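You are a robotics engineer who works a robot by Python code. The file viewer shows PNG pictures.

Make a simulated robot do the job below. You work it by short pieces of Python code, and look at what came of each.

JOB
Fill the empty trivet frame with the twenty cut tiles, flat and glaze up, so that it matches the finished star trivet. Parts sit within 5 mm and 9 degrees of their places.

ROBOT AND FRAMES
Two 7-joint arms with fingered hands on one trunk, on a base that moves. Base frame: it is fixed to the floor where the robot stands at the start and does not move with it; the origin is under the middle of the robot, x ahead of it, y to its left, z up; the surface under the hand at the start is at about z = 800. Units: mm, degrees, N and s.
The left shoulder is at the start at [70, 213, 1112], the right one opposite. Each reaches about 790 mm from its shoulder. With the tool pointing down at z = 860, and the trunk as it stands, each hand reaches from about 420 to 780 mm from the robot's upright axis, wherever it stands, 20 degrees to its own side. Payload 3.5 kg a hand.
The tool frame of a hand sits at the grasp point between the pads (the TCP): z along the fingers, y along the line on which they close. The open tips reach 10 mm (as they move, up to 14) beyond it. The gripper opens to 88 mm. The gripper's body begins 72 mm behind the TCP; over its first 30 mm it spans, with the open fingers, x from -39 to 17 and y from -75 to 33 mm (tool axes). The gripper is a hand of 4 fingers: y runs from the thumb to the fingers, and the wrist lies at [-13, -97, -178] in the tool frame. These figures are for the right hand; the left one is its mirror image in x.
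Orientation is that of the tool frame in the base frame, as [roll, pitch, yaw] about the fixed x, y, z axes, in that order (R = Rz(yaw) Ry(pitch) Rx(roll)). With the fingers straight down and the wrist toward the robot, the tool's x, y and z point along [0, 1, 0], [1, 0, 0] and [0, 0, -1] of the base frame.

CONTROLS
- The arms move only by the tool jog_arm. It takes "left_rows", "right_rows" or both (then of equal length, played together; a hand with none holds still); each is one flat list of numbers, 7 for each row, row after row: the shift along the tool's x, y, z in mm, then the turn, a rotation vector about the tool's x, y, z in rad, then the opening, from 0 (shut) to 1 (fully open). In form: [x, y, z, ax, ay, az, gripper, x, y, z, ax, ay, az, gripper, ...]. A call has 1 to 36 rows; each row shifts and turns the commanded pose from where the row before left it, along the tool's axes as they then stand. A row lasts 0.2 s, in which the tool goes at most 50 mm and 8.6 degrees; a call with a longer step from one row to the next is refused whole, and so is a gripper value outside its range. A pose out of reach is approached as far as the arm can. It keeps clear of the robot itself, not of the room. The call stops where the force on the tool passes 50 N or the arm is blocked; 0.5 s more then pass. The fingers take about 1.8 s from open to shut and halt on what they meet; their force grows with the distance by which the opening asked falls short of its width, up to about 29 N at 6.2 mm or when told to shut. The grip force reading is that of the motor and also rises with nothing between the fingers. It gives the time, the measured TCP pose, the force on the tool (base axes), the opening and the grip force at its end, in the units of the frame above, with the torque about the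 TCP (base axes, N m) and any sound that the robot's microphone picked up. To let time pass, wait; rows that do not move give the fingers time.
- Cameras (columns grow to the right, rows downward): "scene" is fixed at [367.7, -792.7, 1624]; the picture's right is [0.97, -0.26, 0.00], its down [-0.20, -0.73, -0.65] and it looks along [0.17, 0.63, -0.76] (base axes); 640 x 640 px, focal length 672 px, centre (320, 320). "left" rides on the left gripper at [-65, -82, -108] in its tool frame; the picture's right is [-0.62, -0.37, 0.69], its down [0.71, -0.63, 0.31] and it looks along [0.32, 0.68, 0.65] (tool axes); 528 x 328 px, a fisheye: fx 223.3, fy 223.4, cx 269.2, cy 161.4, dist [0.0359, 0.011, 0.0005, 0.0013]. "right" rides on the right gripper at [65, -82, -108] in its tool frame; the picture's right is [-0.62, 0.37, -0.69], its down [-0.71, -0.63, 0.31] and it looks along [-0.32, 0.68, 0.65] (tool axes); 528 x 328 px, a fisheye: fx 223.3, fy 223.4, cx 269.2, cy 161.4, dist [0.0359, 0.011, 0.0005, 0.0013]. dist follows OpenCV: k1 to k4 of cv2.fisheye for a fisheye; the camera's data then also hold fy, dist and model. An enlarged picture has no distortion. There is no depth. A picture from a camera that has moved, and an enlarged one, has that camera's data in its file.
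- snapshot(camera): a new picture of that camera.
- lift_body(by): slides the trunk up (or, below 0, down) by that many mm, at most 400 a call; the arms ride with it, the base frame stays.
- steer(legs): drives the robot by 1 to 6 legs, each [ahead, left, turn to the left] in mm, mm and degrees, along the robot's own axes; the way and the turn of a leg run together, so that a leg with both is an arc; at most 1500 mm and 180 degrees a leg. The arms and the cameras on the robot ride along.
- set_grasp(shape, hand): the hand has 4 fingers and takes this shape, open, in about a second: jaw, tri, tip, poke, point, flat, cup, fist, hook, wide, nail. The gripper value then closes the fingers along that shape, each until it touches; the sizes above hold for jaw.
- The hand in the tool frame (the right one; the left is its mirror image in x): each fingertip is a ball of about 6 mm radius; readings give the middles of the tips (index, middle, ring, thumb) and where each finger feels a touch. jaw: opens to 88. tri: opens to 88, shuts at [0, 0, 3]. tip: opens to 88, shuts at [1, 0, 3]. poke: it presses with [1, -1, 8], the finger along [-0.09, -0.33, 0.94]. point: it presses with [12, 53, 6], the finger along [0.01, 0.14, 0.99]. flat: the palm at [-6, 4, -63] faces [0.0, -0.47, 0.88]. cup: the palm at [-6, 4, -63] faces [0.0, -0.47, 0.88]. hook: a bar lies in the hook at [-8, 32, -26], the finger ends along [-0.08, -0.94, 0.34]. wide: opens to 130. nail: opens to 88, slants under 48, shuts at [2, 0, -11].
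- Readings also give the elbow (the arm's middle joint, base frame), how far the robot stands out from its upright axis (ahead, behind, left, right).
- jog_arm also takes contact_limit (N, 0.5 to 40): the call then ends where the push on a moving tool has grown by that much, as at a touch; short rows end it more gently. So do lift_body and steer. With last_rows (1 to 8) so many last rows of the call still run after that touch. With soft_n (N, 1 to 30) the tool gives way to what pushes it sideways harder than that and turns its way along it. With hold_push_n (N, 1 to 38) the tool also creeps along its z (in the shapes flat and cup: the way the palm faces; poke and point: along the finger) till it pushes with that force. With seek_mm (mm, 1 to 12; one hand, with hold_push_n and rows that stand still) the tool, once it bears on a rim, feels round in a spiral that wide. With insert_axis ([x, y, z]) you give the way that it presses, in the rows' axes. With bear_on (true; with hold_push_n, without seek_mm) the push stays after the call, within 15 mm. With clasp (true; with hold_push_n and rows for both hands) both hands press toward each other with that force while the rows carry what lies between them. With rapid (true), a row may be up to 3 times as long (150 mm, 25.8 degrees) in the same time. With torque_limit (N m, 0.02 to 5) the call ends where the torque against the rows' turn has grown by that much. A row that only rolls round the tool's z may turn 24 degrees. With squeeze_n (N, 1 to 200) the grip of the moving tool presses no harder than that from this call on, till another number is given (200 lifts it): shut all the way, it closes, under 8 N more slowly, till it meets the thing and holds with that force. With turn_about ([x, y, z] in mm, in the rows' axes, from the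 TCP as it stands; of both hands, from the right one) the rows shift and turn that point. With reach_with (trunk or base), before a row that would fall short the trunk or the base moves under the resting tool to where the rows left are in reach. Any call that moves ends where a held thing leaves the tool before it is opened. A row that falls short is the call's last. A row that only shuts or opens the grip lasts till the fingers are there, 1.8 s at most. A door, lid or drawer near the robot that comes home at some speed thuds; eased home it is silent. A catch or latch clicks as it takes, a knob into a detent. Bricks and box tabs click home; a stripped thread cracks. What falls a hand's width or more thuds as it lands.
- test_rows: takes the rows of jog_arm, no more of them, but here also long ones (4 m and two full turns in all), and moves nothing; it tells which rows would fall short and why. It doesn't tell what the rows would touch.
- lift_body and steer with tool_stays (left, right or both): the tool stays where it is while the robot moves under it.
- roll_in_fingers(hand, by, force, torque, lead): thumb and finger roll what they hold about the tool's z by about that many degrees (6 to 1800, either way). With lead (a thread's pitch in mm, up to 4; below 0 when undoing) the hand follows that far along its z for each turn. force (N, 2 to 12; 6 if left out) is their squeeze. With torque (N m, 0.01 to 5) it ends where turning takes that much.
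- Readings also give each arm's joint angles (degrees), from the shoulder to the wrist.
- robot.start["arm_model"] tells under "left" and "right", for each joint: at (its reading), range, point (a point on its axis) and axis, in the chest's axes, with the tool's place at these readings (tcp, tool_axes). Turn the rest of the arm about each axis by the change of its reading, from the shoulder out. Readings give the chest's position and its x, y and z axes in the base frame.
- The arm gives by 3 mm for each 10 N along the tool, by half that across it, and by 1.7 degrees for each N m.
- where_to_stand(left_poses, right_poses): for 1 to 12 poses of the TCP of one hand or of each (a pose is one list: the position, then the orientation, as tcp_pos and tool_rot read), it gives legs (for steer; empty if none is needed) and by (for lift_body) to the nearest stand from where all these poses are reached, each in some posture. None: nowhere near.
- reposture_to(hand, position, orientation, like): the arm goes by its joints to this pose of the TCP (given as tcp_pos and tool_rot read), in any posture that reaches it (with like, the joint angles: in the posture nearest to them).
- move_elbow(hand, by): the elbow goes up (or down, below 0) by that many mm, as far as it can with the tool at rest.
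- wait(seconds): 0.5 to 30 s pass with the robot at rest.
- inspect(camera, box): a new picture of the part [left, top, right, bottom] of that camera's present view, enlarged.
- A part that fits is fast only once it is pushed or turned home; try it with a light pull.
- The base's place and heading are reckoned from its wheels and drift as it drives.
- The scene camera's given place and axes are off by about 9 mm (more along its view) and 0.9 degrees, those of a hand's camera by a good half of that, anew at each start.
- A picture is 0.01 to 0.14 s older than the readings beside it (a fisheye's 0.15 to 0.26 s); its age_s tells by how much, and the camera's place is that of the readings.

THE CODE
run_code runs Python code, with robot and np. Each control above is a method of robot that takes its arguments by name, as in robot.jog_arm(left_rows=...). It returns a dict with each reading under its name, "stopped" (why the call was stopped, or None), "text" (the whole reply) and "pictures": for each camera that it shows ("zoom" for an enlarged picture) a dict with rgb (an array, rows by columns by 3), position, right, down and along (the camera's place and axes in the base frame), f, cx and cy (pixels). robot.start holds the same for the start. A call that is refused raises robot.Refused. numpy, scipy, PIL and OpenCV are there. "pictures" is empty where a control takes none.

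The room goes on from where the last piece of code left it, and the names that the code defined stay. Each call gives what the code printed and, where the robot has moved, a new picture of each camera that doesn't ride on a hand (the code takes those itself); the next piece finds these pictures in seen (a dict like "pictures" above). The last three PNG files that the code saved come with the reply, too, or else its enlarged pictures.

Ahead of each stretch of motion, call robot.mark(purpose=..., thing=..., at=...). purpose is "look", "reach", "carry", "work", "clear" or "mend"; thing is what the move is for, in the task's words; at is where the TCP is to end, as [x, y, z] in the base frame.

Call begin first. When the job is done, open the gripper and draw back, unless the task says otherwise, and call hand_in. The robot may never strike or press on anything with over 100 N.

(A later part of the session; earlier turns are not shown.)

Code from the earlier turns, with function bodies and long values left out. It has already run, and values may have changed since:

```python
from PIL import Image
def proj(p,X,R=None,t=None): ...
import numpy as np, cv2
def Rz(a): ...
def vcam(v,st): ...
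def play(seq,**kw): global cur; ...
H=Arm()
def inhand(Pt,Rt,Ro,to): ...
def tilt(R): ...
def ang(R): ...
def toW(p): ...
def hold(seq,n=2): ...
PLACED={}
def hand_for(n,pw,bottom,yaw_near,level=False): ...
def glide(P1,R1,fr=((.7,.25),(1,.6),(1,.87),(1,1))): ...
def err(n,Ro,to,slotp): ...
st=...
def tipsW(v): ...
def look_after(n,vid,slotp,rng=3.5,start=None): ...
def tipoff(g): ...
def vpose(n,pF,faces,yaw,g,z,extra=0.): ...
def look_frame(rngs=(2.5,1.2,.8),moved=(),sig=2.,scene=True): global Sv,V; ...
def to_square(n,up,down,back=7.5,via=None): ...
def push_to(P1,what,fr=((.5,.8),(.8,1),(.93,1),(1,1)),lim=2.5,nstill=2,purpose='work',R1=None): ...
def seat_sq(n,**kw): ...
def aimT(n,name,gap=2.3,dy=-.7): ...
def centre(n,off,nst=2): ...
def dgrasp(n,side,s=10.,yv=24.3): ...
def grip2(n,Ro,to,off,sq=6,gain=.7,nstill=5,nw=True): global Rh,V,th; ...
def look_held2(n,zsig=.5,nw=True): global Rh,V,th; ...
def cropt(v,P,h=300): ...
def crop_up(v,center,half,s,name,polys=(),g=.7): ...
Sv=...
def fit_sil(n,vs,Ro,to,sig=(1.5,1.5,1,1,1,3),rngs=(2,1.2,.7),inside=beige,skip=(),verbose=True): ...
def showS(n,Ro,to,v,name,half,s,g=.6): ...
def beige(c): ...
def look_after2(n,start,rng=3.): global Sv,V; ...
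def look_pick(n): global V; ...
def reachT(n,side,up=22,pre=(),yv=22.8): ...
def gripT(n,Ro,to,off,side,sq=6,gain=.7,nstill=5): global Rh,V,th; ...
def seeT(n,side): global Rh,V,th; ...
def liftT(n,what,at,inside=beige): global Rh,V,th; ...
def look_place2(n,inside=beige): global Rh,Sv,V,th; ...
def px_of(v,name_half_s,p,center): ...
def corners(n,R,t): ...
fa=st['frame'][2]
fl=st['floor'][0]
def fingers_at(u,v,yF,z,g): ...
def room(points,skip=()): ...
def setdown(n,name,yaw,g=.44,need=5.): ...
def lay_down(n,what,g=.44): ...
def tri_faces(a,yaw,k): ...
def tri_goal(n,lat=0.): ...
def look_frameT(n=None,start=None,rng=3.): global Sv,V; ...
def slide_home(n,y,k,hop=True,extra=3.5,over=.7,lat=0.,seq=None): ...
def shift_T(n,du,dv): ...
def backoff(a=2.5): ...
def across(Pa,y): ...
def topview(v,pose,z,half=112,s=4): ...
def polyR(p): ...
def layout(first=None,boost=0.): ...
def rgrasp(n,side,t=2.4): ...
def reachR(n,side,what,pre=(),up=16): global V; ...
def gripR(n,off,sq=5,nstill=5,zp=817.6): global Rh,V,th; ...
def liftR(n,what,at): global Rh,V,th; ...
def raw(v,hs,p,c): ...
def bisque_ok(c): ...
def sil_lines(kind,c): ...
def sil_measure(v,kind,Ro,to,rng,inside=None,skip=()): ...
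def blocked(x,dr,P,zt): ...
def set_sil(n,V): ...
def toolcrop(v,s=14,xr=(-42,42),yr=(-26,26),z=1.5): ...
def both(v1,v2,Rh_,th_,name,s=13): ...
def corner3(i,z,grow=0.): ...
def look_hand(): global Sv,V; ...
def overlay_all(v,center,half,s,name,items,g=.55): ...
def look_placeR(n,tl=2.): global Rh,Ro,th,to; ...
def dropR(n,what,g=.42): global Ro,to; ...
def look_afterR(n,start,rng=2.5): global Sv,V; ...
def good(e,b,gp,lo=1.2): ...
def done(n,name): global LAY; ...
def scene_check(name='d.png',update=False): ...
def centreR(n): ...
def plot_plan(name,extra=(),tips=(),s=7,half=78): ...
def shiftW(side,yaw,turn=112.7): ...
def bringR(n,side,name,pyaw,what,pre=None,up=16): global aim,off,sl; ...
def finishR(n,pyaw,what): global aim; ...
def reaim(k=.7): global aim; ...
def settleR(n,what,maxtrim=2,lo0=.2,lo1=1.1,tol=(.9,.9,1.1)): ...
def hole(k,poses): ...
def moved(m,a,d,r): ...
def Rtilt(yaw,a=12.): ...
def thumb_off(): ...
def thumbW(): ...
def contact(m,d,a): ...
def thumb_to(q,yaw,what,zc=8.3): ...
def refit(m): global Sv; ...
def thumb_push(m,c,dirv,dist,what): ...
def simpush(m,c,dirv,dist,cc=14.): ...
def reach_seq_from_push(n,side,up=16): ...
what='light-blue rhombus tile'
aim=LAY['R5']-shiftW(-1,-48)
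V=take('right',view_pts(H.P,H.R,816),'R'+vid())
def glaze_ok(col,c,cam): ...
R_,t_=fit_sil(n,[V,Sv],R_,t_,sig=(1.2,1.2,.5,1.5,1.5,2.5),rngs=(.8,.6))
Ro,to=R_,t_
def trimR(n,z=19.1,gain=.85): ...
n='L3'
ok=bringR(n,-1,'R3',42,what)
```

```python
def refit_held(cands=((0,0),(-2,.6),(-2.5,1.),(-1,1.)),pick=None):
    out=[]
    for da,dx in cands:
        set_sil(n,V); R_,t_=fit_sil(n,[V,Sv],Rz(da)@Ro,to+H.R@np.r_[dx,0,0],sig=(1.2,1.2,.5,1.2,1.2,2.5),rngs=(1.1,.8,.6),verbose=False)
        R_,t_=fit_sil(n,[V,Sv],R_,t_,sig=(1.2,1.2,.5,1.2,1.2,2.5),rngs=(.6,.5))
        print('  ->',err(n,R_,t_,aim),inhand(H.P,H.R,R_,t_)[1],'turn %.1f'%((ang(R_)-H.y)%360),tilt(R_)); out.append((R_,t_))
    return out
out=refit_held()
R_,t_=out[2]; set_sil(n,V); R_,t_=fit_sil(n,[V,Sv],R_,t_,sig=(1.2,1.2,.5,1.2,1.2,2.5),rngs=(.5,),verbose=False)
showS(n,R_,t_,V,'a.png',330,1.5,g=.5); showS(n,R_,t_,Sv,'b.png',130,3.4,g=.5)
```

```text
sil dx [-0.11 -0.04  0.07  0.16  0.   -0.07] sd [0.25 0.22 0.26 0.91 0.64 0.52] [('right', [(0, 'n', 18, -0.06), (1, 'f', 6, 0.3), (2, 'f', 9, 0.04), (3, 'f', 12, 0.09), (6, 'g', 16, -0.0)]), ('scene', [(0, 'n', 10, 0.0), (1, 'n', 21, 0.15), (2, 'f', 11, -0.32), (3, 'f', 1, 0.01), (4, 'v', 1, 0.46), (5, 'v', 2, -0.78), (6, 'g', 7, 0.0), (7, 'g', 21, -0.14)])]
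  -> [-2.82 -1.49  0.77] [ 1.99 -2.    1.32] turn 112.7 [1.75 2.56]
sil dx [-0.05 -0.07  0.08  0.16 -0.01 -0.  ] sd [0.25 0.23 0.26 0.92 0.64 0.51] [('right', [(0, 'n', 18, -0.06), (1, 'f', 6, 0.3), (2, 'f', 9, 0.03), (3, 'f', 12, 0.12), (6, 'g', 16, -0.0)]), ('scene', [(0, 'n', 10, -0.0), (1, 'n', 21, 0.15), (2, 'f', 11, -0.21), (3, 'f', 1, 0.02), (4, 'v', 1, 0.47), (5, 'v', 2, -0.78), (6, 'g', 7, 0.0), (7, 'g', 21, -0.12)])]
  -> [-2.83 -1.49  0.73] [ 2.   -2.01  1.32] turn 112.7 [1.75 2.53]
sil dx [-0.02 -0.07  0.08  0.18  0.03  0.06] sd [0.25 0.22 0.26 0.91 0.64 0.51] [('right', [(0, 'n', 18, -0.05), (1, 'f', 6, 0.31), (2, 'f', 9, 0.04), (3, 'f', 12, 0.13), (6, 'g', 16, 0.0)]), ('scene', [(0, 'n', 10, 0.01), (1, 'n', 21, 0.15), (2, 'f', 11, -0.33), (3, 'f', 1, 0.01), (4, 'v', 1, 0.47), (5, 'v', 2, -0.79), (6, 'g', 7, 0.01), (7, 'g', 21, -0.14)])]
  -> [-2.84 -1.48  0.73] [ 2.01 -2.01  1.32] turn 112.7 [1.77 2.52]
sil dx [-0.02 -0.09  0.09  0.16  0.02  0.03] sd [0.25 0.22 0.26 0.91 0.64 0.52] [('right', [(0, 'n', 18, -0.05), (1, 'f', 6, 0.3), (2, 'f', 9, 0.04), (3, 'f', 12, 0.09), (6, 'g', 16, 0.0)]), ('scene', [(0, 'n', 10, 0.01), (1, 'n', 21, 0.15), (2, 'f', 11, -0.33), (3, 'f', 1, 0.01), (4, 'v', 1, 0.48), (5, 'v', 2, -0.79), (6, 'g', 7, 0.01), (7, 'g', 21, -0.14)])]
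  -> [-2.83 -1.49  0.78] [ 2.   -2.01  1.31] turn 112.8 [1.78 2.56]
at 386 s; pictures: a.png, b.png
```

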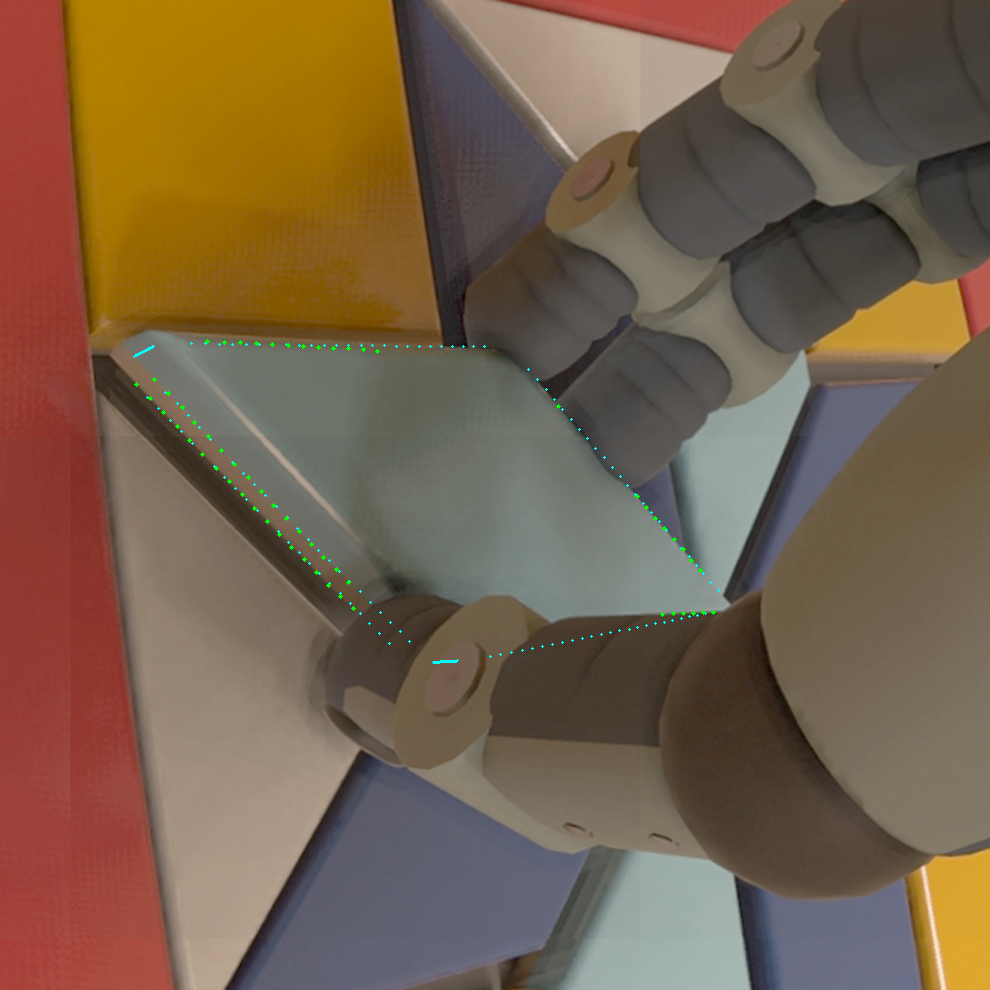

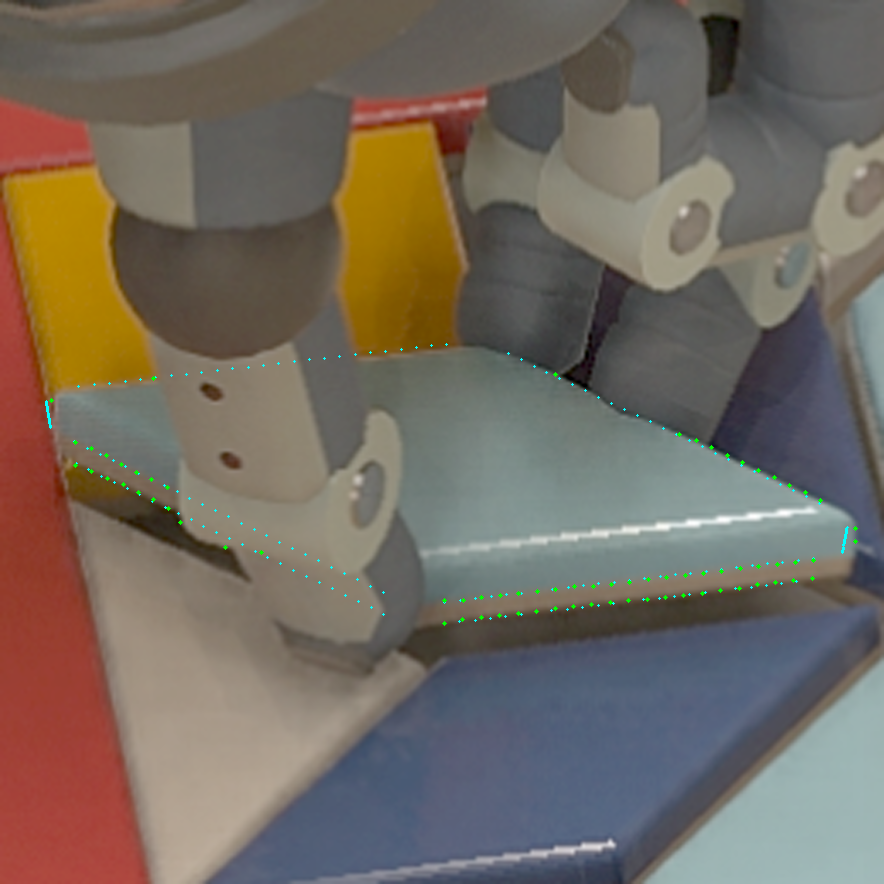

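```python
_sm0=sil_measure if '_sm0' not in globals() else _sm0
HSKIP=[()]
def sil_measure(v,kind,R,t,rng,inside,skip):
    m=_sm0(v,kind,R,t,rng,inside,skip)
    if m and v['cam']!='scene': m=[a for a in m if a[0] not in HSKIP[0]]
    return m
HSKIP[0]=(1,3)
out=refit_held(((0,0),(-2,.6)))
R_,t_=out[1]
showS(n,R_,t_,V,'a.png',330,1.5,g=.5); showS(n,R_,t_,Sv,'b.png',130,3.4,g=.5)
```

```text
sil dx [-0.08 -0.08  0.12  0.16 -0.08 -0.06] sd [0.29 0.46 0.4  0.98 0.91 0.92] [('right', [(0, 'n', 17, -0.06), (2, 'f', 10, 0.04), (6, 'g', 16, 0.0)]), ('scene', [(0, 'n', 10, 0.01), (1, 'n', 21, 0.13), (2, 'f', 11, -0.28), (3, 'f', 1, 0.01), (5, 'v', 2, -0.75), (6, 'g', 7, 0.01), (7, 'g', 21, -0.17)])]
  -> [-2.82 -1.6   0.59] [ 1.91 -2.09  1.21] turn 112.6 [1.7  2.33]
sil dx [ 0.01 -0.16  0.13  0.11 -0.05  0.  ] sd [0.28 0.46 0.4  0.96 0.89 0.9 ] [('right', [(0, 'n', 18, -0.06), (2, 'f', 11, 0.05), (6, 'g', 16, 0.01)]), ('scene', [(0, 'n', 10, 0.01), (1, 'n', 21, 0.15), (2, 'f', 12, -0.24), (3, 'f', 1, -0.0), (4, 'v', 1, 0.33), (5, 'v', 2, -0.78), (6, 'g', 7, 0.02), (7, 'g', 21, -0.15)])]
  -> [-2.84 -1.59  0.35] [ 1.94 -2.09  1.24] turn 112.3 [1.61 2.13]
at 386 s; pictures: a.png, b.png
```

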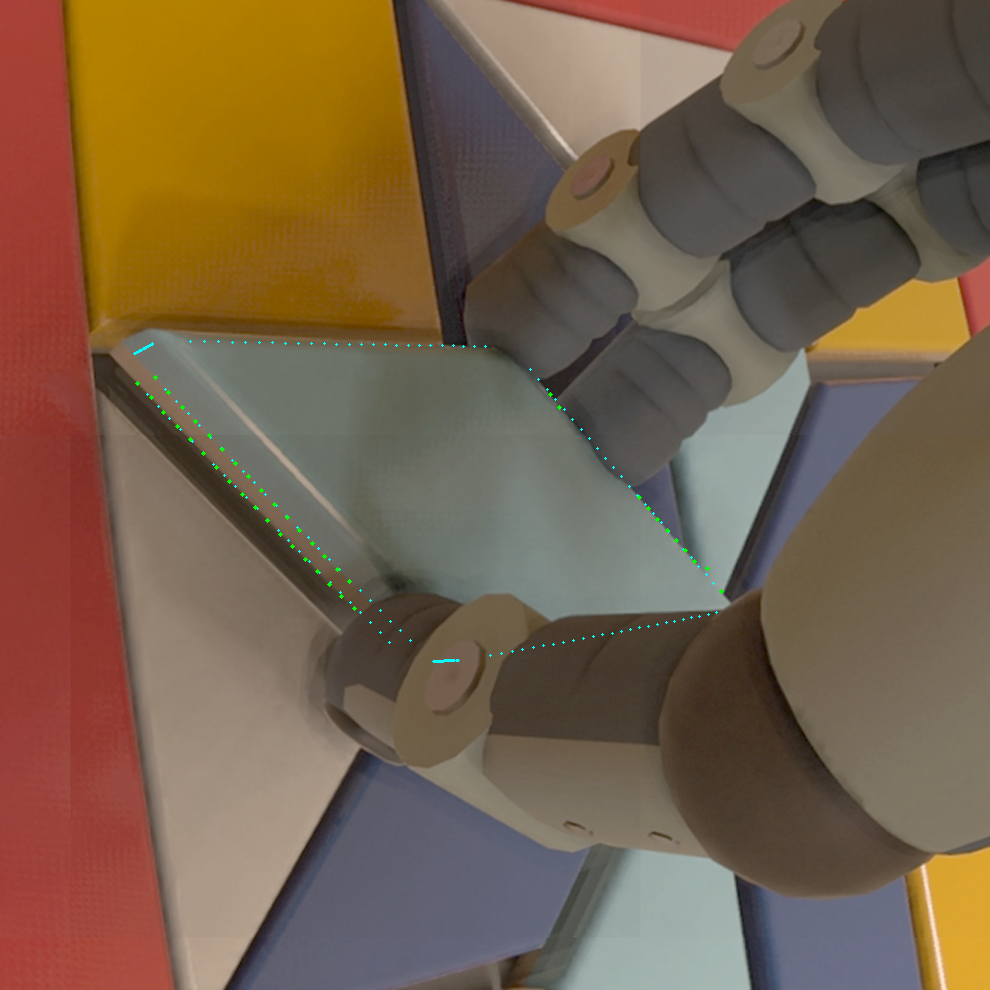

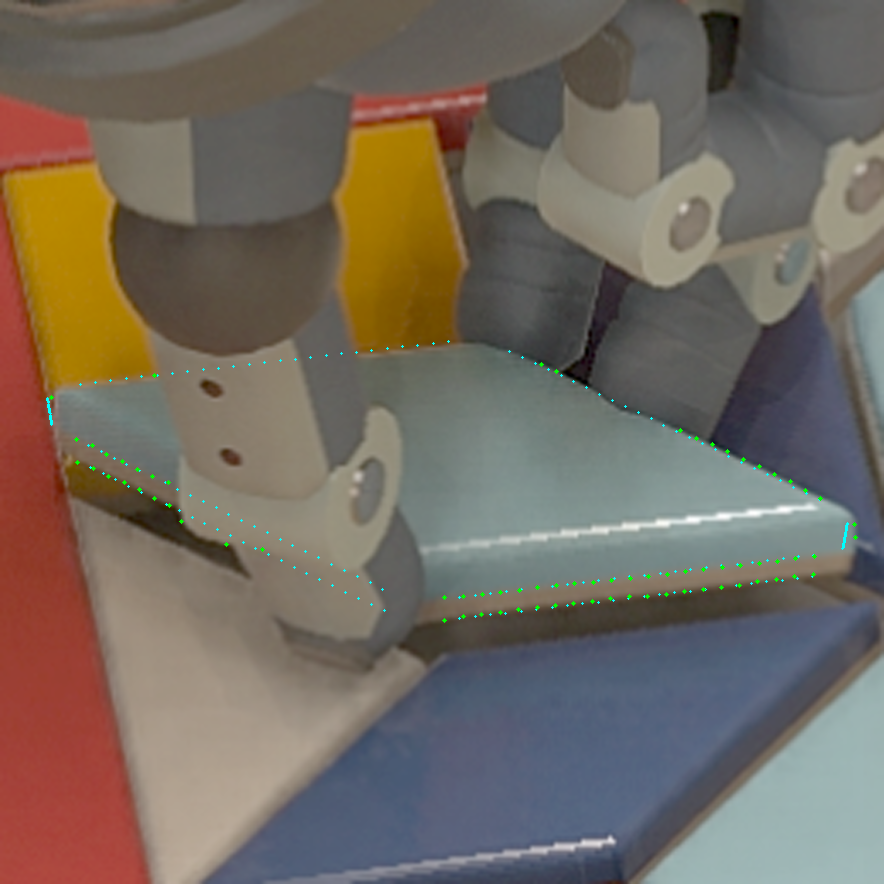

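```python
im=np.array(Image.open('a.png')).astype(float)
for x in (210,300,410):
    print(x,[(y,tuple(int(a) for a in im[y,x-6:x+6].mean(0))) for y in range(324,356,3)])
overlay_all(V,np.r_[to[:2],fl+8],480,1.1,'c.png',[m for m in PLACED],g=.55)
overlay_all(Sv,np.r_[to[:2],fl+8],170,3,'d.png',[m for m in PLACED],g=.55)
print(V.keys()); print([(o[0],sum(len(d) for _,d,_ in o[2])) for o in V['obs']])
```

```text
73, 4.45, 4.14],
        [4.73, 4.45, 4.15],
        [4.73, 4.45, 4.15],
        ...,
        [4.55, 3.94, 3.05],
        [4.54, 3.94, 3.04],
        [4.54, 3.94, 3.04]],

       [[4.73, 4.44, 4.14],
        [4.73, 4.44, 4.15],
        [4.73, 4.44, 4.15],
        ...,
        [4.54, 3.94, 3.04],
        [4.54, 3.94, 3.05],
        [4.54, 3.94, 3.05]],

       [[4.73, 4.44, 4.14],
        [4.73, 4.44, 4.14],
        [4.73, 4.44, 4.15],
        ...,
        [4.54, 3.94, 3.04],
        [4.53, 3.94, 3.05],
        [4.53, 3.93, 3.05]],

       ...,

       [[4.86, 4.61, 4.32],
        [4.86, 4.61, 4.32],
        [4.85, 4.6 , 4.32],
        ...,
        [5.14, 4.9 , 4.58],
        [5.14, 4.9 , 4.57],
        [5.14, 4.9 , 4.57]],

       [[4.86, 4.61, 4.32],
        [4.86, 4.61, 4.32],
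        [4.86, 4.61, 4.32],
        ...,
        [5.14, 4.9 , 4.58],
        [5.14, 4.9 , 4.57],
        [5.14, 4.9 , 4.57]],

       [[4.86, 4.61, 4.32],
        [4.86, 4.61, 4.32],
        [4.86, 4.61, 4.32],
        ...,
        [5.14, 4.9 , 4.57],
        [5.14, 4.9 , 4.57],
        [5.14, 4.9 , 4.57]]], shape=(1335, 1150, 3), dtype=float32), 'sm': array([[[105.04,  77.34,  55.06],
        [105.16,  77.34,  55.28],
        [105.2 ,  77.24,  55.44],
        ...,
        [ 86.17,  43.58,  13.02],
        [ 85.64,  43.47,  12.9 ],
        [ 85.47,  43.42,  12.87]],

       [[104.94,  77.07,  54.9 ],
        [105.03,  77.1 ,  55.15],
        [105.09,  77.11,  55.39],
        ...,
        [ 85.89,  43.48,  13.  ],
        [ 85.46,  43.36,  13.03],
        [ 85.29,  43.29,  13.02]],

       [[104.84,  76.54,  54.69],
        [104.88,  76.66,  54.97],
        [104.89,  76.86,  55.31],
        ...,
        [ 85.29,  43.29,  12.88],
        [ 85.06,  43.19,  13.1 ],
        [ 84.94,  43.11,  13.15]],

       ...,

       [[120.95,  92.31,  67.2 ],
        [120.76,  92.15,  67.09],
        [120.36,  91.77,  66.92],
        ...,
        [162.42, 126.59,  89.19],
        [162.38, 126.35,  88.9 ],
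        [162.4 , 126.26,  88.75]],

       [[120.93,  92.45,  67.37],
        [120.96,  92.37,  67.36],
        [120.9 ,  92.12,  67.34],
        ...,
        [162.51, 126.36,  89.09],
        [162.66, 126.17,  88.98],
        [162.74, 126.09,  88.9 ]],

       [[120.91,  92.5 ,  67.48],
        [121.06,  92.5 ,  67.52],
        [121.17,  92.35,  67.54],
        ...,
        [162.53, 126.29,  88.97],
        [162.77, 126.14,  88.98],
        [162.87, 126.06,  88.96]]], shape=(1335, 1150, 3), dtype=float32), 'sil': [(0, 'n', array([32.47,  0.84, -8.  ]), array([429.17, 630.05]), array([-0.72,  0.69]), np.float64(0.13056435385700602)), (0, 'n', array([30.98,  1.46, -8.  ]), array([438.18, 639.52]), array([-0.72,  0.69]), np.float64(0.13056435385700602)), (0, 'n', array([29.49,  2.08, -8.  ]), array([446.78, 649.25]), array([-0.72,  0.69]), np.float64(0.13056435385700602)), (0, 'n', array([28. ,  2.7, -8. ]), array([455.69, 658.55]), array([-0.72,  0.69]), np.float64(0.13056435385700602)), (0, 'n', array([26.5 ,  3.31, -8.  ]), array([464.55, 667.77]), array([-0.72,  0.69]), np.float64(0.13056435385700602)), (0, 'n', array([25.01,  3.93, -8.  ]), array([473.35, 676.89]), array([-0.72,  0.69]), np.float64(0.13056435385700602)), (0, 'n', array([23.52,  4.55, -8.  ]), array([482.09, 685.94]), array([-0.72,  0.7 ]), np.float64(0.13056435385700602)), (0, 'n', array([22.03,  5.17, -8.  ]), array([490.42, 695.24]), array([-0.72,  0.7 ]), np.float64(0.13056435385700602)), (0, 'n', array([20.54,  5.78, -8.  ]), array([499.05, 704.1 ]), array([-0.72,  0.7 ]), np.float64(0.13056435385700602)), (0, 'n', array([19.05,  6.4 , -8.  ]), array([507.62, 712.88]), array([-0.71,  0.7 ]), np.float64(0.13056435385700602)), (0, 'n', array([17.56,  7.02, -8.  ]), array([516.13, 721.57]), array([-0.71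,  0.7 ]), np.float64(0.13056435385700602)), (0, 'n', array([16.07,  7.64, -8.  ]), array([524.22, 730.51]), array([-0.71,  0.7 ]), np.float64(0.13056435385700602)), (0, 'n', array([14.57,  8.26, -8.  ]), array([532.61, 739.02]), array([-0.71,  0.7 ]), np.float64(0.13056435385700602)), (0, 'n', array([13.08,  8.87, -8.  ]), array([540.93, 747.43]), array([-0.71,  0.7 ]), np.float64(0.13056435385700602)), (0, 'n', array([11.59,  9.49, -8.  ]), array([549.18, 755.76]), array([-0.71,  0.7 ]), np.float64(0.13056435385700602)), (0, 'n', array([10.1 , 10.11, -8.  ]), array([557.02, 764.34]), array([-0.71,  0.71]), np.float64(0.13056435385700602)), (0, 'n', array([ 8.61, 10.73, -8.  ]), array([565.5 , 772.13]), array([-0.71,  0.71]), np.float64(0.13056435385700602)), (0, 'n', array([ 7.12, 11.34, -8.  ]), array([573.55, 780.18]), array([-0.71,  0.71]), np.float64(0.13056435385700602)), (2, 'f', array([-32.54,  -1.02,  -0.68]), array([818.6 , 768.65]), array([ 0.76, -0.65]), np.float64(0.13056435385700602)), (2, 'f', array([-29.56,  -2.25,  -0.68]), array([808.87, 753.56]), array([ 0.76, -0.65]), np.float64(0.13056435385700602)), (2, 'f', array([-28.07,  -2.87,  -0.68]), array([800.32, 749.01]), array([ 0.76, -0.65]), np.float64(0.13056435385700602)), (2, 'f', array([-26.58,  -3.49,  -0.68]), array([794.74, 741.78]), array([ 0.76, -0.65]), np.float64(0.13056435385700602)), (2, 'f', array([-25.08,  -4.1 ,  -0.68]), array([788.34, 735.13]), array([ 0.76, -0.65]), np.float64(0.13056435385700602)), (2, 'f', array([-23.59,  -4.72,  -0.68]), array([782.26, 728.07]), array([ 0.76, -0.65]), np.float64(0.13056435385700602)), (2, 'f', array([-22.1 ,  -5.34,  -0.68]), array([776.13, 720.94]), array([ 0.76, -0.65]), np.float64(0.13056435385700602)), (2, 'f', array([-20.61,  -5.96,  -0.68]),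 array([769.93, 713.74]), array([ 0.76, -0.65]), np.float64(0.13056435385700602)), (2, 'f', array([-19.12,  -6.57,  -0.68]), array([763.67, 706.47]), array([ 0.76, -0.65]), np.float64(0.13056435385700602)), (2, 'f', array([ -7.19, -11.52,  -0.68]), array([710.71, 646.22]), array([ 0.76, -0.65]), np.float64(0.13056435385700602)), (2, 'f', array([ -5.7 , -12.13,  -0.68]), array([704.68, 637.62]), array([ 0.76, -0.65]), np.float64(0.13056435385700602)), (6, 'g', array([32.52,  0.97, -5.34]), array([441.1 , 626.48]), array([-0.73,  0.69]), np.float64(0.13056435385700602)), (6, 'g', array([31.03,  1.59, -5.34]), array([449.85, 636.45]), array([-0.73,  0.69]), np.float64(0.13056435385700602)), (6, 'g', array([29.54,  2.21, -5.34]), array([458.91, 645.99]), array([-0.72,  0.69]), np.float64(0.13056435385700602)), (6, 'g', array([28.05,  2.83, -5.34]), array([467.92, 655.45]), array([-0.72,  0.69]), np.float64(0.13056435385700602)), (6, 'g', array([26.56,  3.44, -5.34]), array([476.87, 664.81]), array([-0.72,  0.69]), np.float64(0.13056435385700602)), (6, 'g', array([25.07,  4.06, -5.34]), array([485.76, 674.09]), array([-0.72,  0.69]), np.float64(0.13056435385700602)), (6, 'g', array([23.58,  4.68, -5.34]), array([494.6 , 683.27]), array([-0.72,  0.69]), np.float64(0.13056435385700602)), (6, 'g', array([22.08,  5.3 , -5.34]), array([503.37, 692.36]), array([-0.72,  0.69]), np.float64(0.13056435385700602)), (6, 'g', array([20.59,  5.91, -5.34]), array([512.08, 701.36]), array([-0.72,  0.7 ]), np.float64(0.13056435385700602)), (6, 'g', array([19.1 ,  6.53, -5.34]), array([520.38, 710.62]), array([-0.72,  0.7 ]), np.float64(0.13056435385700602)), (6, 'g', array([17.61,  7.15, -5.34]), array([528.96, 719.43]), array([-0.72,  0.7 ]), np.float64(0.13056435385700602)), (6, 'g', array([16.12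,  7.77, -5.34]), array([537.48, 728.16]), array([-0.71,  0.7 ]), np.float64(0.13056435385700602)), (6, 'g', array([14.63,  8.38, -5.34]), array([545.58, 737.13]), array([-0.71,  0.7 ]), np.float64(0.13056435385700602)), (6, 'g', array([13.14,  9.  , -5.34]), array([553.97, 745.67]), array([-0.71,  0.7 ]), np.float64(0.13056435385700602)), (6, 'g', array([11.65,  9.62, -5.34]), array([562.29, 754.11]), array([-0.71,  0.7 ]), np.float64(0.13056435385700602)), (6, 'g', array([10.15, 10.24, -5.34]), array([570.54, 762.45]), array([-0.71,  0.7 ]), np.float64(0.13056435385700602))]}, 9)]
at 386 s; pictures: c.png, d.png
```

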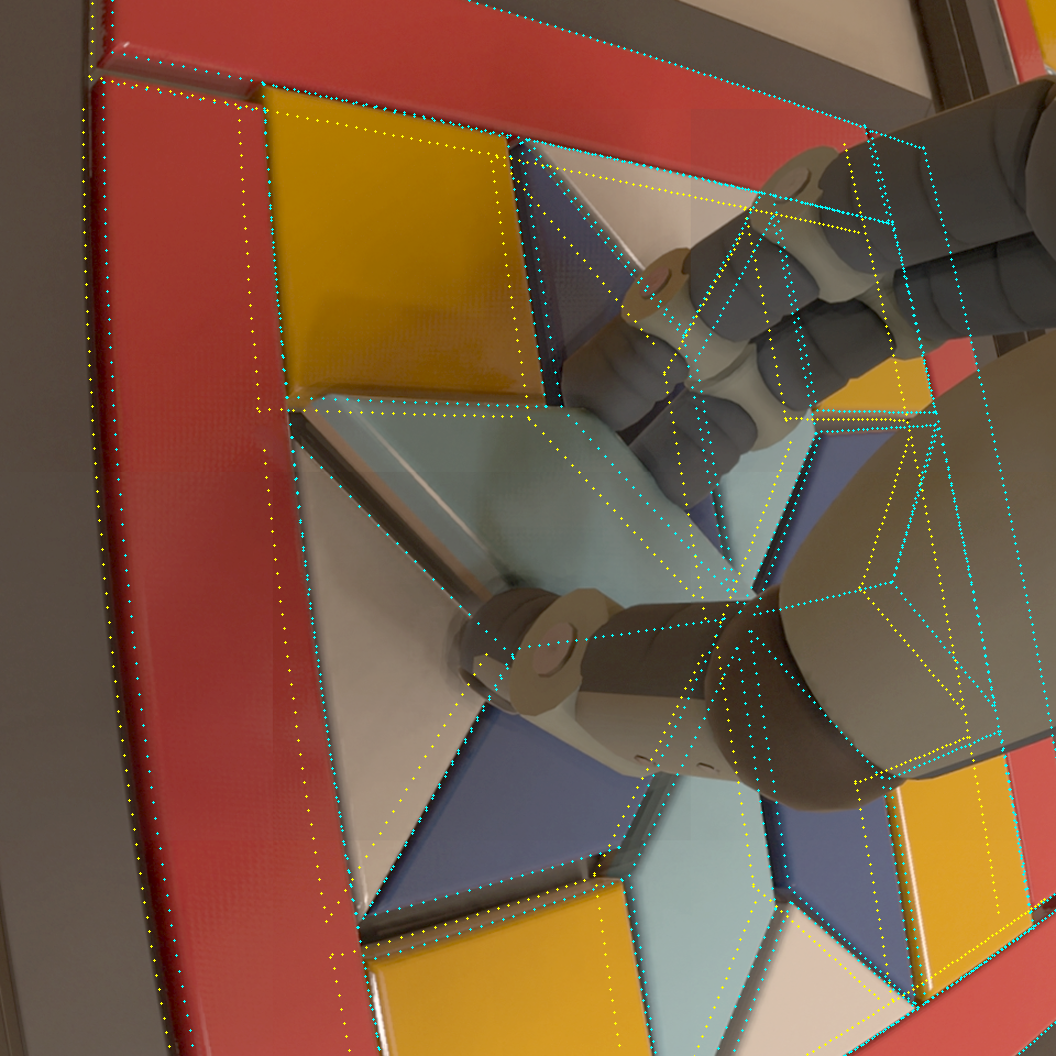

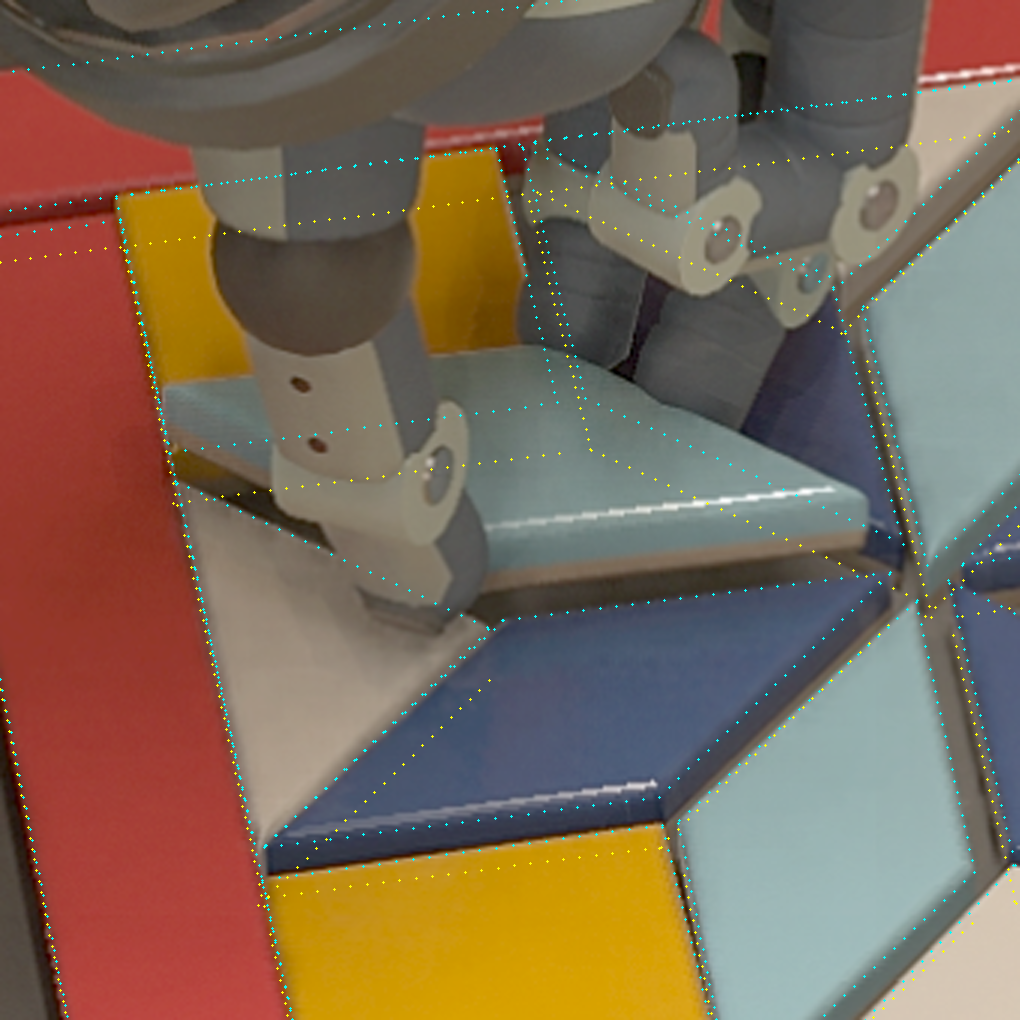

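```python
from scipy.ndimage import map_coordinates as _mc
def far_edge(v,R,t,j=3,rng=1.8):
    Pc=vcam(v,st); 
    m=[]
    cpos=R.T@(Pc[0]-t)
    p0,p1,typ=sil_lines('R',cpos)[j]
    U0=proj(v,np.array([p0,p1])@R.T+t,*Pc); e=(U0[1]-U0[0])/np.linalg.norm(U0[1]-U0[0]); nn=np.array([e[1],-e[0]])
    Uc=proj(v,np.array([[0,0,0.]])@R.T+t,*Pc)[0]; nn*=np.sign(nn@(U0.mean(0)-Uc))
    k=[a for a in v['sil']][0][5]; s=np.arange(-rng/k,rng/k,.5)
    im=cv2.GaussianBlur(v['rgb'].astype(np.float32),(0,0),.8)
    for a in np.linspace(0,1,21):
        X=p0+(p1-p0)*a; U=proj(v,X[None]@R.T+t,*Pc)[0]
        pr=np.mean([np.stack([_mc(im[...,c],[(U[1]+nn[1]*s+e[1]*w),(U[0]+nn[0]*s+e[0]*w)],order=1) for c in range(3)],1) for w in(-3,0,3)],0)
        m.append((X,U,s,pr,nn,k))
    return m
FE=far_edge(V,R_,t_)
for X,U,s,pr,nn,k in FE[::4]:
    print(X.round(0),' '.join('%.1f:%d,%d,%d'%(s[i]*k,*pr[i]) for i in range(16,len(s),4)))
```

```text
Traceback (most recent call last):
  File "code196", line 17, in <module>
    FE=far_edge(V,R_,t_)
  File "code196", line 7, in far_edge
    p0,p1,typ=sil_lines('R',cpos)[j]
              ~~~~~~~~~^^^^^^^^^^
  File "code146", line 15, in sil_lines
    L.append((p0+pts[k]+e*3,p1+pts[k]-e*3,typ))
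                 ~~~^^^
IndexError: index 11 is out of bounds for axis 0 with size 7
at 386 s; pictures: none, as the robot has not moved
```

```python
Pc=vcam(V,st); print([np.shape(a) for a in Pc])
def campos(v):
    return [a for a in vcam(v,st) if np.shape(a)==(3,)][0]
def far_edge(v,R,t,j=3,rng=1.8):
    Pc=vcam(v,st); m=[]
    p0,p1,typ=sil_lines('R',R.T@(campos(v)-t))[j]
    U0=proj(v,np.array([p0,p1])@R.T+t,*Pc); e=(U0[1]-U0[0])/np.linalg.norm(U0[1]-U0[0]); nn=np.array([e[1],-e[0]])
    Uc=proj(v,np.array([[0,0,0.]])@R.T+t,*Pc)[0]; nn*=np.sign(nn@(U0.mean(0)-Uc))
    k=v['sil'][0][5]; s=np.arange(-rng/k,rng/k,.5)
    im=cv2.GaussianBlur(v['rgb'].astype(np.float32),(0,0),.8)
    for a in np.linspace(0,1,21):
        X=p0+(p1-p0)*a; U=proj(v,X[None]@R.T+t,*Pc)[0]
        pr=np.mean([np.stack([_mc(im[...,c],[(U[1]+nn[1]*s+e[1]*w),(U[0]+nn[0]*s+e[0]*w)],order=1) for c in range(3)],1) for w in(-3,0,3)],0)
        m.append((X,U,s,pr,nn,k))
    return m
FE=far_edge(V,R_,t_)
for X,U,s,pr,nn,k in FE[::4]:
    print(X.round(0),' '.join('%.1f:%d,%d,%d'%(s[i]*k,*pr[i]) for i in range(16,len(s),4)))
showS(n,R_,t_,V,'a.png',330,1.5,g=.5)
U=FE[10][1].astype(int); c=V['rgb'][U[1]-70:U[1]+60,U[0]-180:U[0]+160]; Image.fromarray((255*(c/255.)**.6).astype(np.uint8)).resize((1360,520),Image.BICUBIC).save('a.png')
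```

```text
[(3, 3), (3,)]
[  3. -14.  -1.] -0.8:29,29,20 -0.5:25,24,15 -0.2:20,18,11 0.0:13,11,7 0.3:13,11,9 0.6:13,11,9 0.8:14,11,9 1.1:14,11,8 1.3:15,12,9 1.6:18,14,11
[  9. -11.  -1.] -0.8:38,38,26 -0.5:40,36,22 -0.2:40,32,19 0.0:46,32,18 0.3:49,29,12 0.6:44,23,6 0.8:40,20,4 1.1:40,20,4 1.3:43,22,5 1.6:52,28,9
[15. -9. -1.] -0.8:39,40,29 -0.5:40,37,25 -0.2:43,36,21 0.0:46,35,19 0.3:47,29,13 0.6:42,22,6 0.8:39,21,5 1.1:37,19,4 1.3:38,16,1 1.6:44,18,0
[21. -6. -1.] -0.8:46,50,42 -0.5:45,48,38 -0.2:45,43,30 0.0:46,38,23 0.3:51,36,19 0.6:45,26,9 0.8:40,20,5 1.1:39,19,4 1.3:40,19,2 1.6:43,18,0
[27. -4. -1.] -0.8:46,51,43 -0.5:46,50,41 -0.2:46,46,36 0.0:45,40,28 0.3:49,37,21 0.6:55,35,16 0.8:41,21,4 1.1:37,18,3 1.3:39,18,3 1.6:40,17,1
[33. -1. -1.] -0.8:61,69,62 -0.5:60,68,60 -0.2:56,63,55 0.0:54,57,48 0.3:51,50,39 0.6:55,46,30 0.8:56,37,18 1.1:43,22,4 1.3:42,20,3 1.6:40,18,1
at 386 s; pictures: a.png
```

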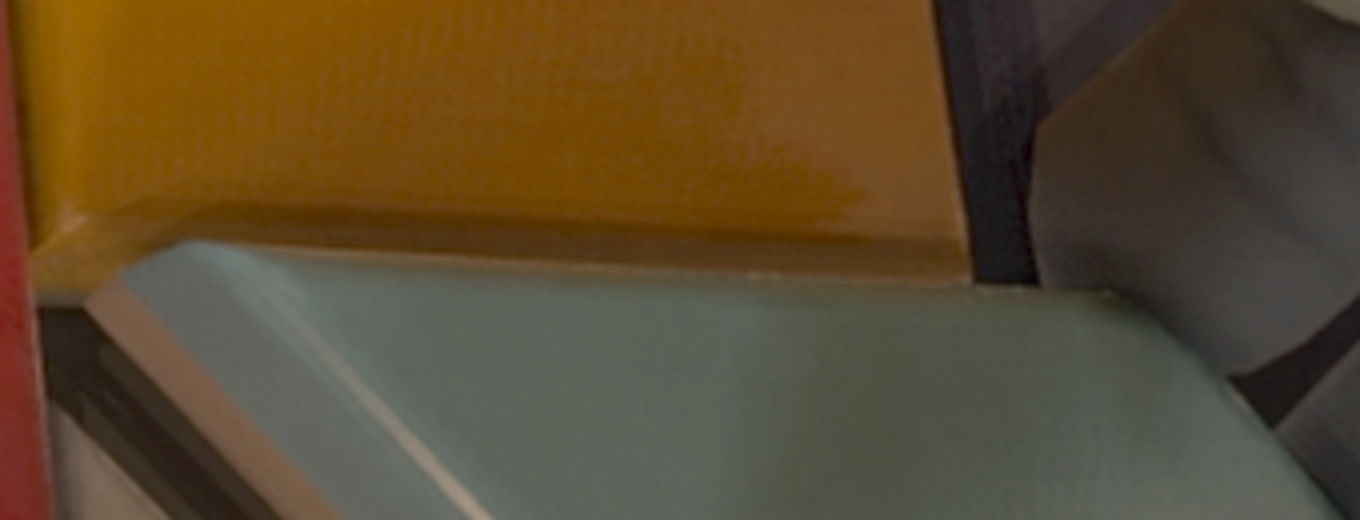

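```python
from scipy.ndimage import gaussian_filter1d as _g1
def sil_measure(v,kind,R,t,rng,inside,skip):
    m=_sm0(v,kind,R,t,rng,inside,skip)
    if m and v['cam']!='scene' and HSKIP[0]:
        k=m[0][5]; v['sil']=m; m=[a for a in m if a[0] not in HSKIP[0]]
        if 3 in HSKIP[0]:
            for X,U,s,pr,nn,k in far_edge(v,R,t,rng=max(rng,.9)+.6):
                g=-_g1(pr[:,0],1.5,order=1); L=int(round(.3/k*2))
                ok=np.array([L<=i<len(s)-L and pr[i+L,2]<.45*pr[i+L,1] and pr[i+L,0]>20 and pr[i-L,2]>pr[i+L,2]+4 for i in range(len(s))])
                if not ok.any(): continue
                i=np.argmax(np.where(ok,g,-9))
                if g[i]>.5 and ok[i-1] and ok[i+1]: m.append((3,'f',X,U+nn*s[i],nn,k))
    return m
Ro,to=R_,t_
out=refit_held(((0,0),(-2,.6)))
R_,t_=out[1]
showS(n,R_,t_,V,'a.png',330,1.5,g=.5); showS(n,R_,t_,Sv,'b.png',130,3.4,g=.5)
```

```text
sil dx [ 0.01  0.03 -0.07  0.01 -0.27 -0.18] sd [0.25 0.23 0.27 0.92 0.81 0.74] [('right', [(0, 'n', 18, -0.06), (2, 'f', 10, -0.09), (3, 'f', 18, -0.0), (4, 'v', 3, -0.51), (6, 'g', 17, 0.0)]), ('scene', [(0, 'n', 10, 0.14), (1, 'n', 21, 0.01), (2, 'f', 11, -0.47), (3, 'f', 1, 0.04), (4, 'v', 1, 0.63), (6, 'g', 7, 0.14), (7, 'g', 21, -0.14)])]
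  -> [-3.2  -1.17 -0.45] [ 2.48 -2.03  1.52] turn 111.5 [1.76 1.37]
sil dx [ 0.04  0.02 -0.06  0.04 -0.24 -0.06] sd [0.24 0.24 0.27 0.92 0.82 0.76] [('right', [(0, 'n', 18, -0.06), (2, 'f', 10, -0.09), (3, 'f', 17, -0.0), (4, 'v', 3, -0.46), (6, 'g', 17, 0.0)]), ('scene', [(0, 'n', 10, 0.14), (1, 'n', 21, 0.0), (2, 'f', 11, -0.47), (3, 'f', 1, 0.05), (6, 'g', 7, 0.14), (7, 'g', 21, -0.15)])]
  -> [-3.19 -1.19 -0.6 ] [ 2.46 -2.04  1.51] turn 111.4 [1.7  1.18]
at 386 s; pictures: a.png, b.png
```

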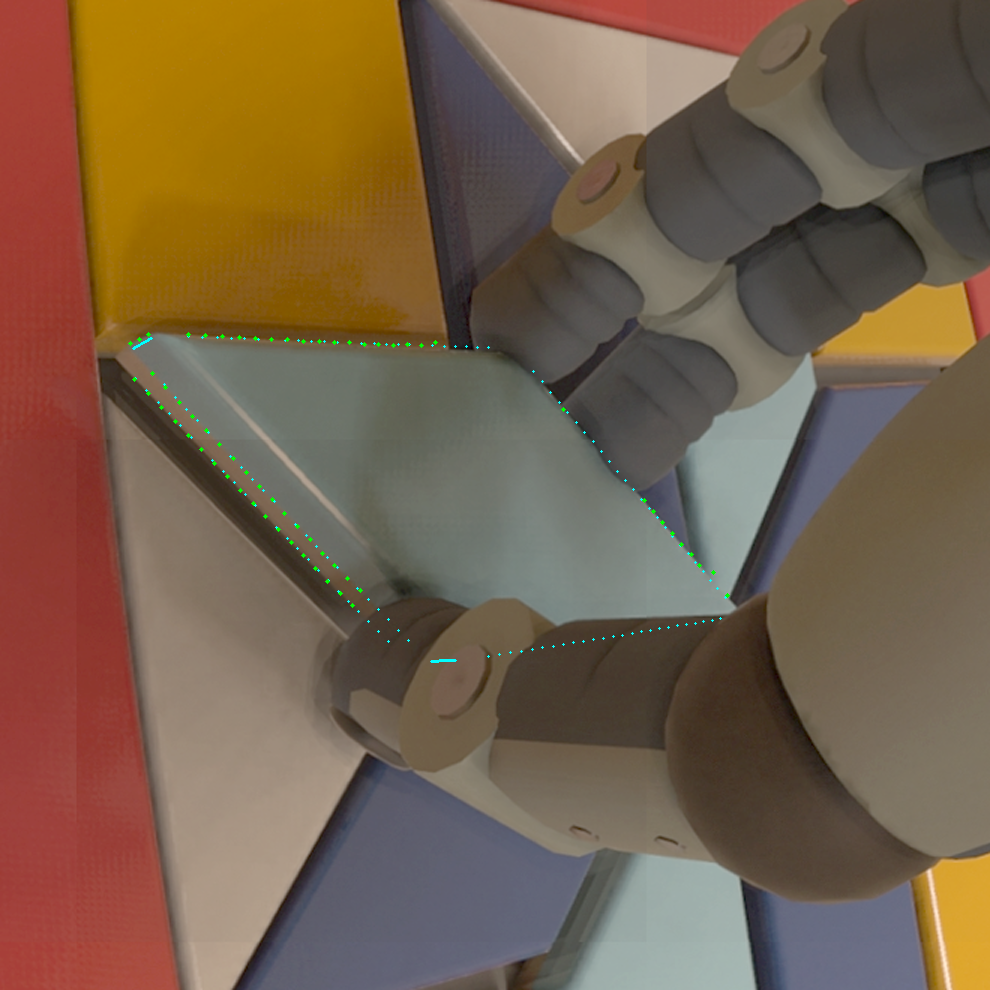

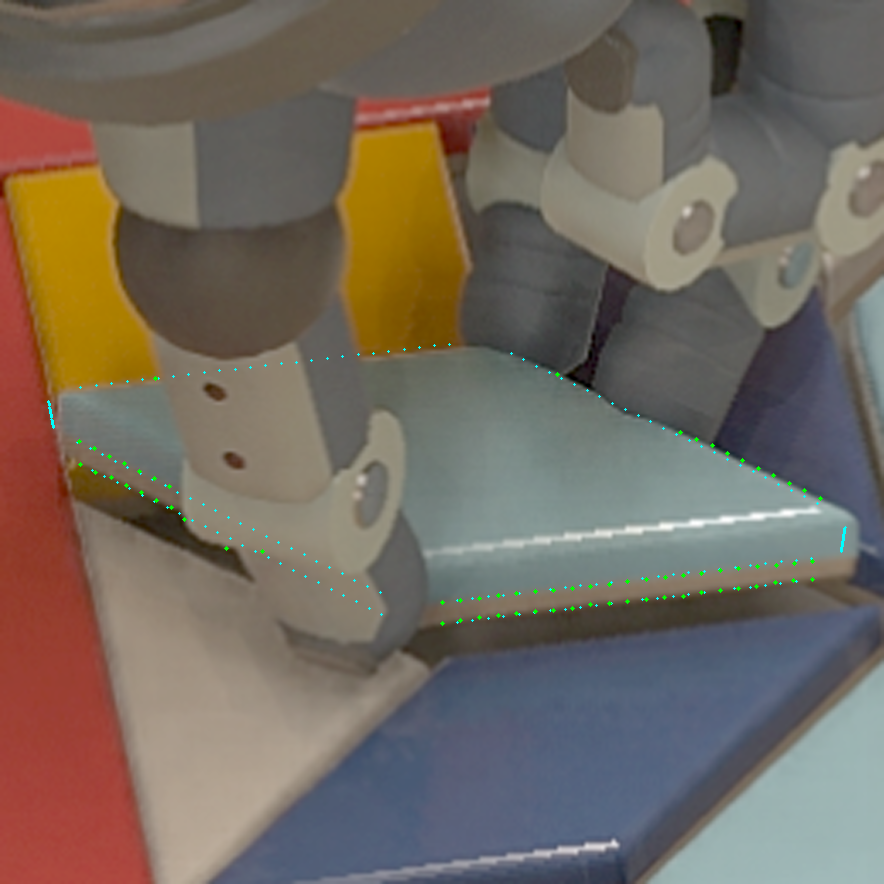

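```python
Ro,to=R_,t_+Rz(fa)@np.r_[.7,.25,-.45]; Rh,th=inhand(H.P,H.R,Ro,to)
reaim(); trimR(n,gain=.9)
```

```text
to aim [-2.49 -0.94  0.43] gaps now {'S2': -0.7, 'Q2': 2.2, 'T3': 1.0, 'D1': 4.4, 'D2': 1.2} expected after the drop {'S2': -0.2, 'Q2': 3.0, 'T3': 0.7, 'D1': 4.5, 'D2': 0.4}
trim [ 2.27  0.71 -0.59]
t 386.3 rows 3 P [519.95  79.36 831.94] yaw 43.4 meas-bel [ 0.15  0.04 -1.44] [-0.08  0.01  0.1 ] F [0.3, -0.2, -0.3] gap 21.1 gf 4.6
vis-bel [-0.32 -0.36 -0.44] TCP over floor 18.7
sil dx [-0.84 -0.    0.51 -0.16  0.11  0.28] sd [0.23 0.27 0.3  0.95 0.78 0.72] [('right', [(0, 'n', 18, -0.04), (2, 'f', 10, 0.04), (3, 'f', 17, 0.1), (4, 'v', 3, -0.39), (6, 'g', 18, -0.04)]), ('scene', [(0, 'n', 13, 0.35), (1, 'n', 21, 0.17), (2, 'f', 12, -0.48), (3, 'f', 2, -0.27), (6, 'g', 7, 0.35), (7, 'g', 21, -0.13)])]
 err [-1.4  -0.53  0.65] bottom 9.21 tilt [1.52 1.33] in hand [ 2.7  -1.99  1.45] turn 111.6 {'S2': 0.3, 'Q2': 1.7, 'T3': 1.9, 'D1': 3.2, 'D2': 1.6, 'L2': 4.6}
 to aim [-1.4  -0.53  0.44] gaps now {'S2': 0.3, 'Q2': 1.7, 'T3': 1.9, 'D1': 3.2, 'D2': 1.6, 'L2': 4.6} expected after the drop {'S2': 0.9, 'Q2': 2.6, 'T3': 1.9, 'D1': 3.5, 'D2': 0.8, 'L2': 4.1}
at 386 s; pictures: scene, a.png, b.png
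```

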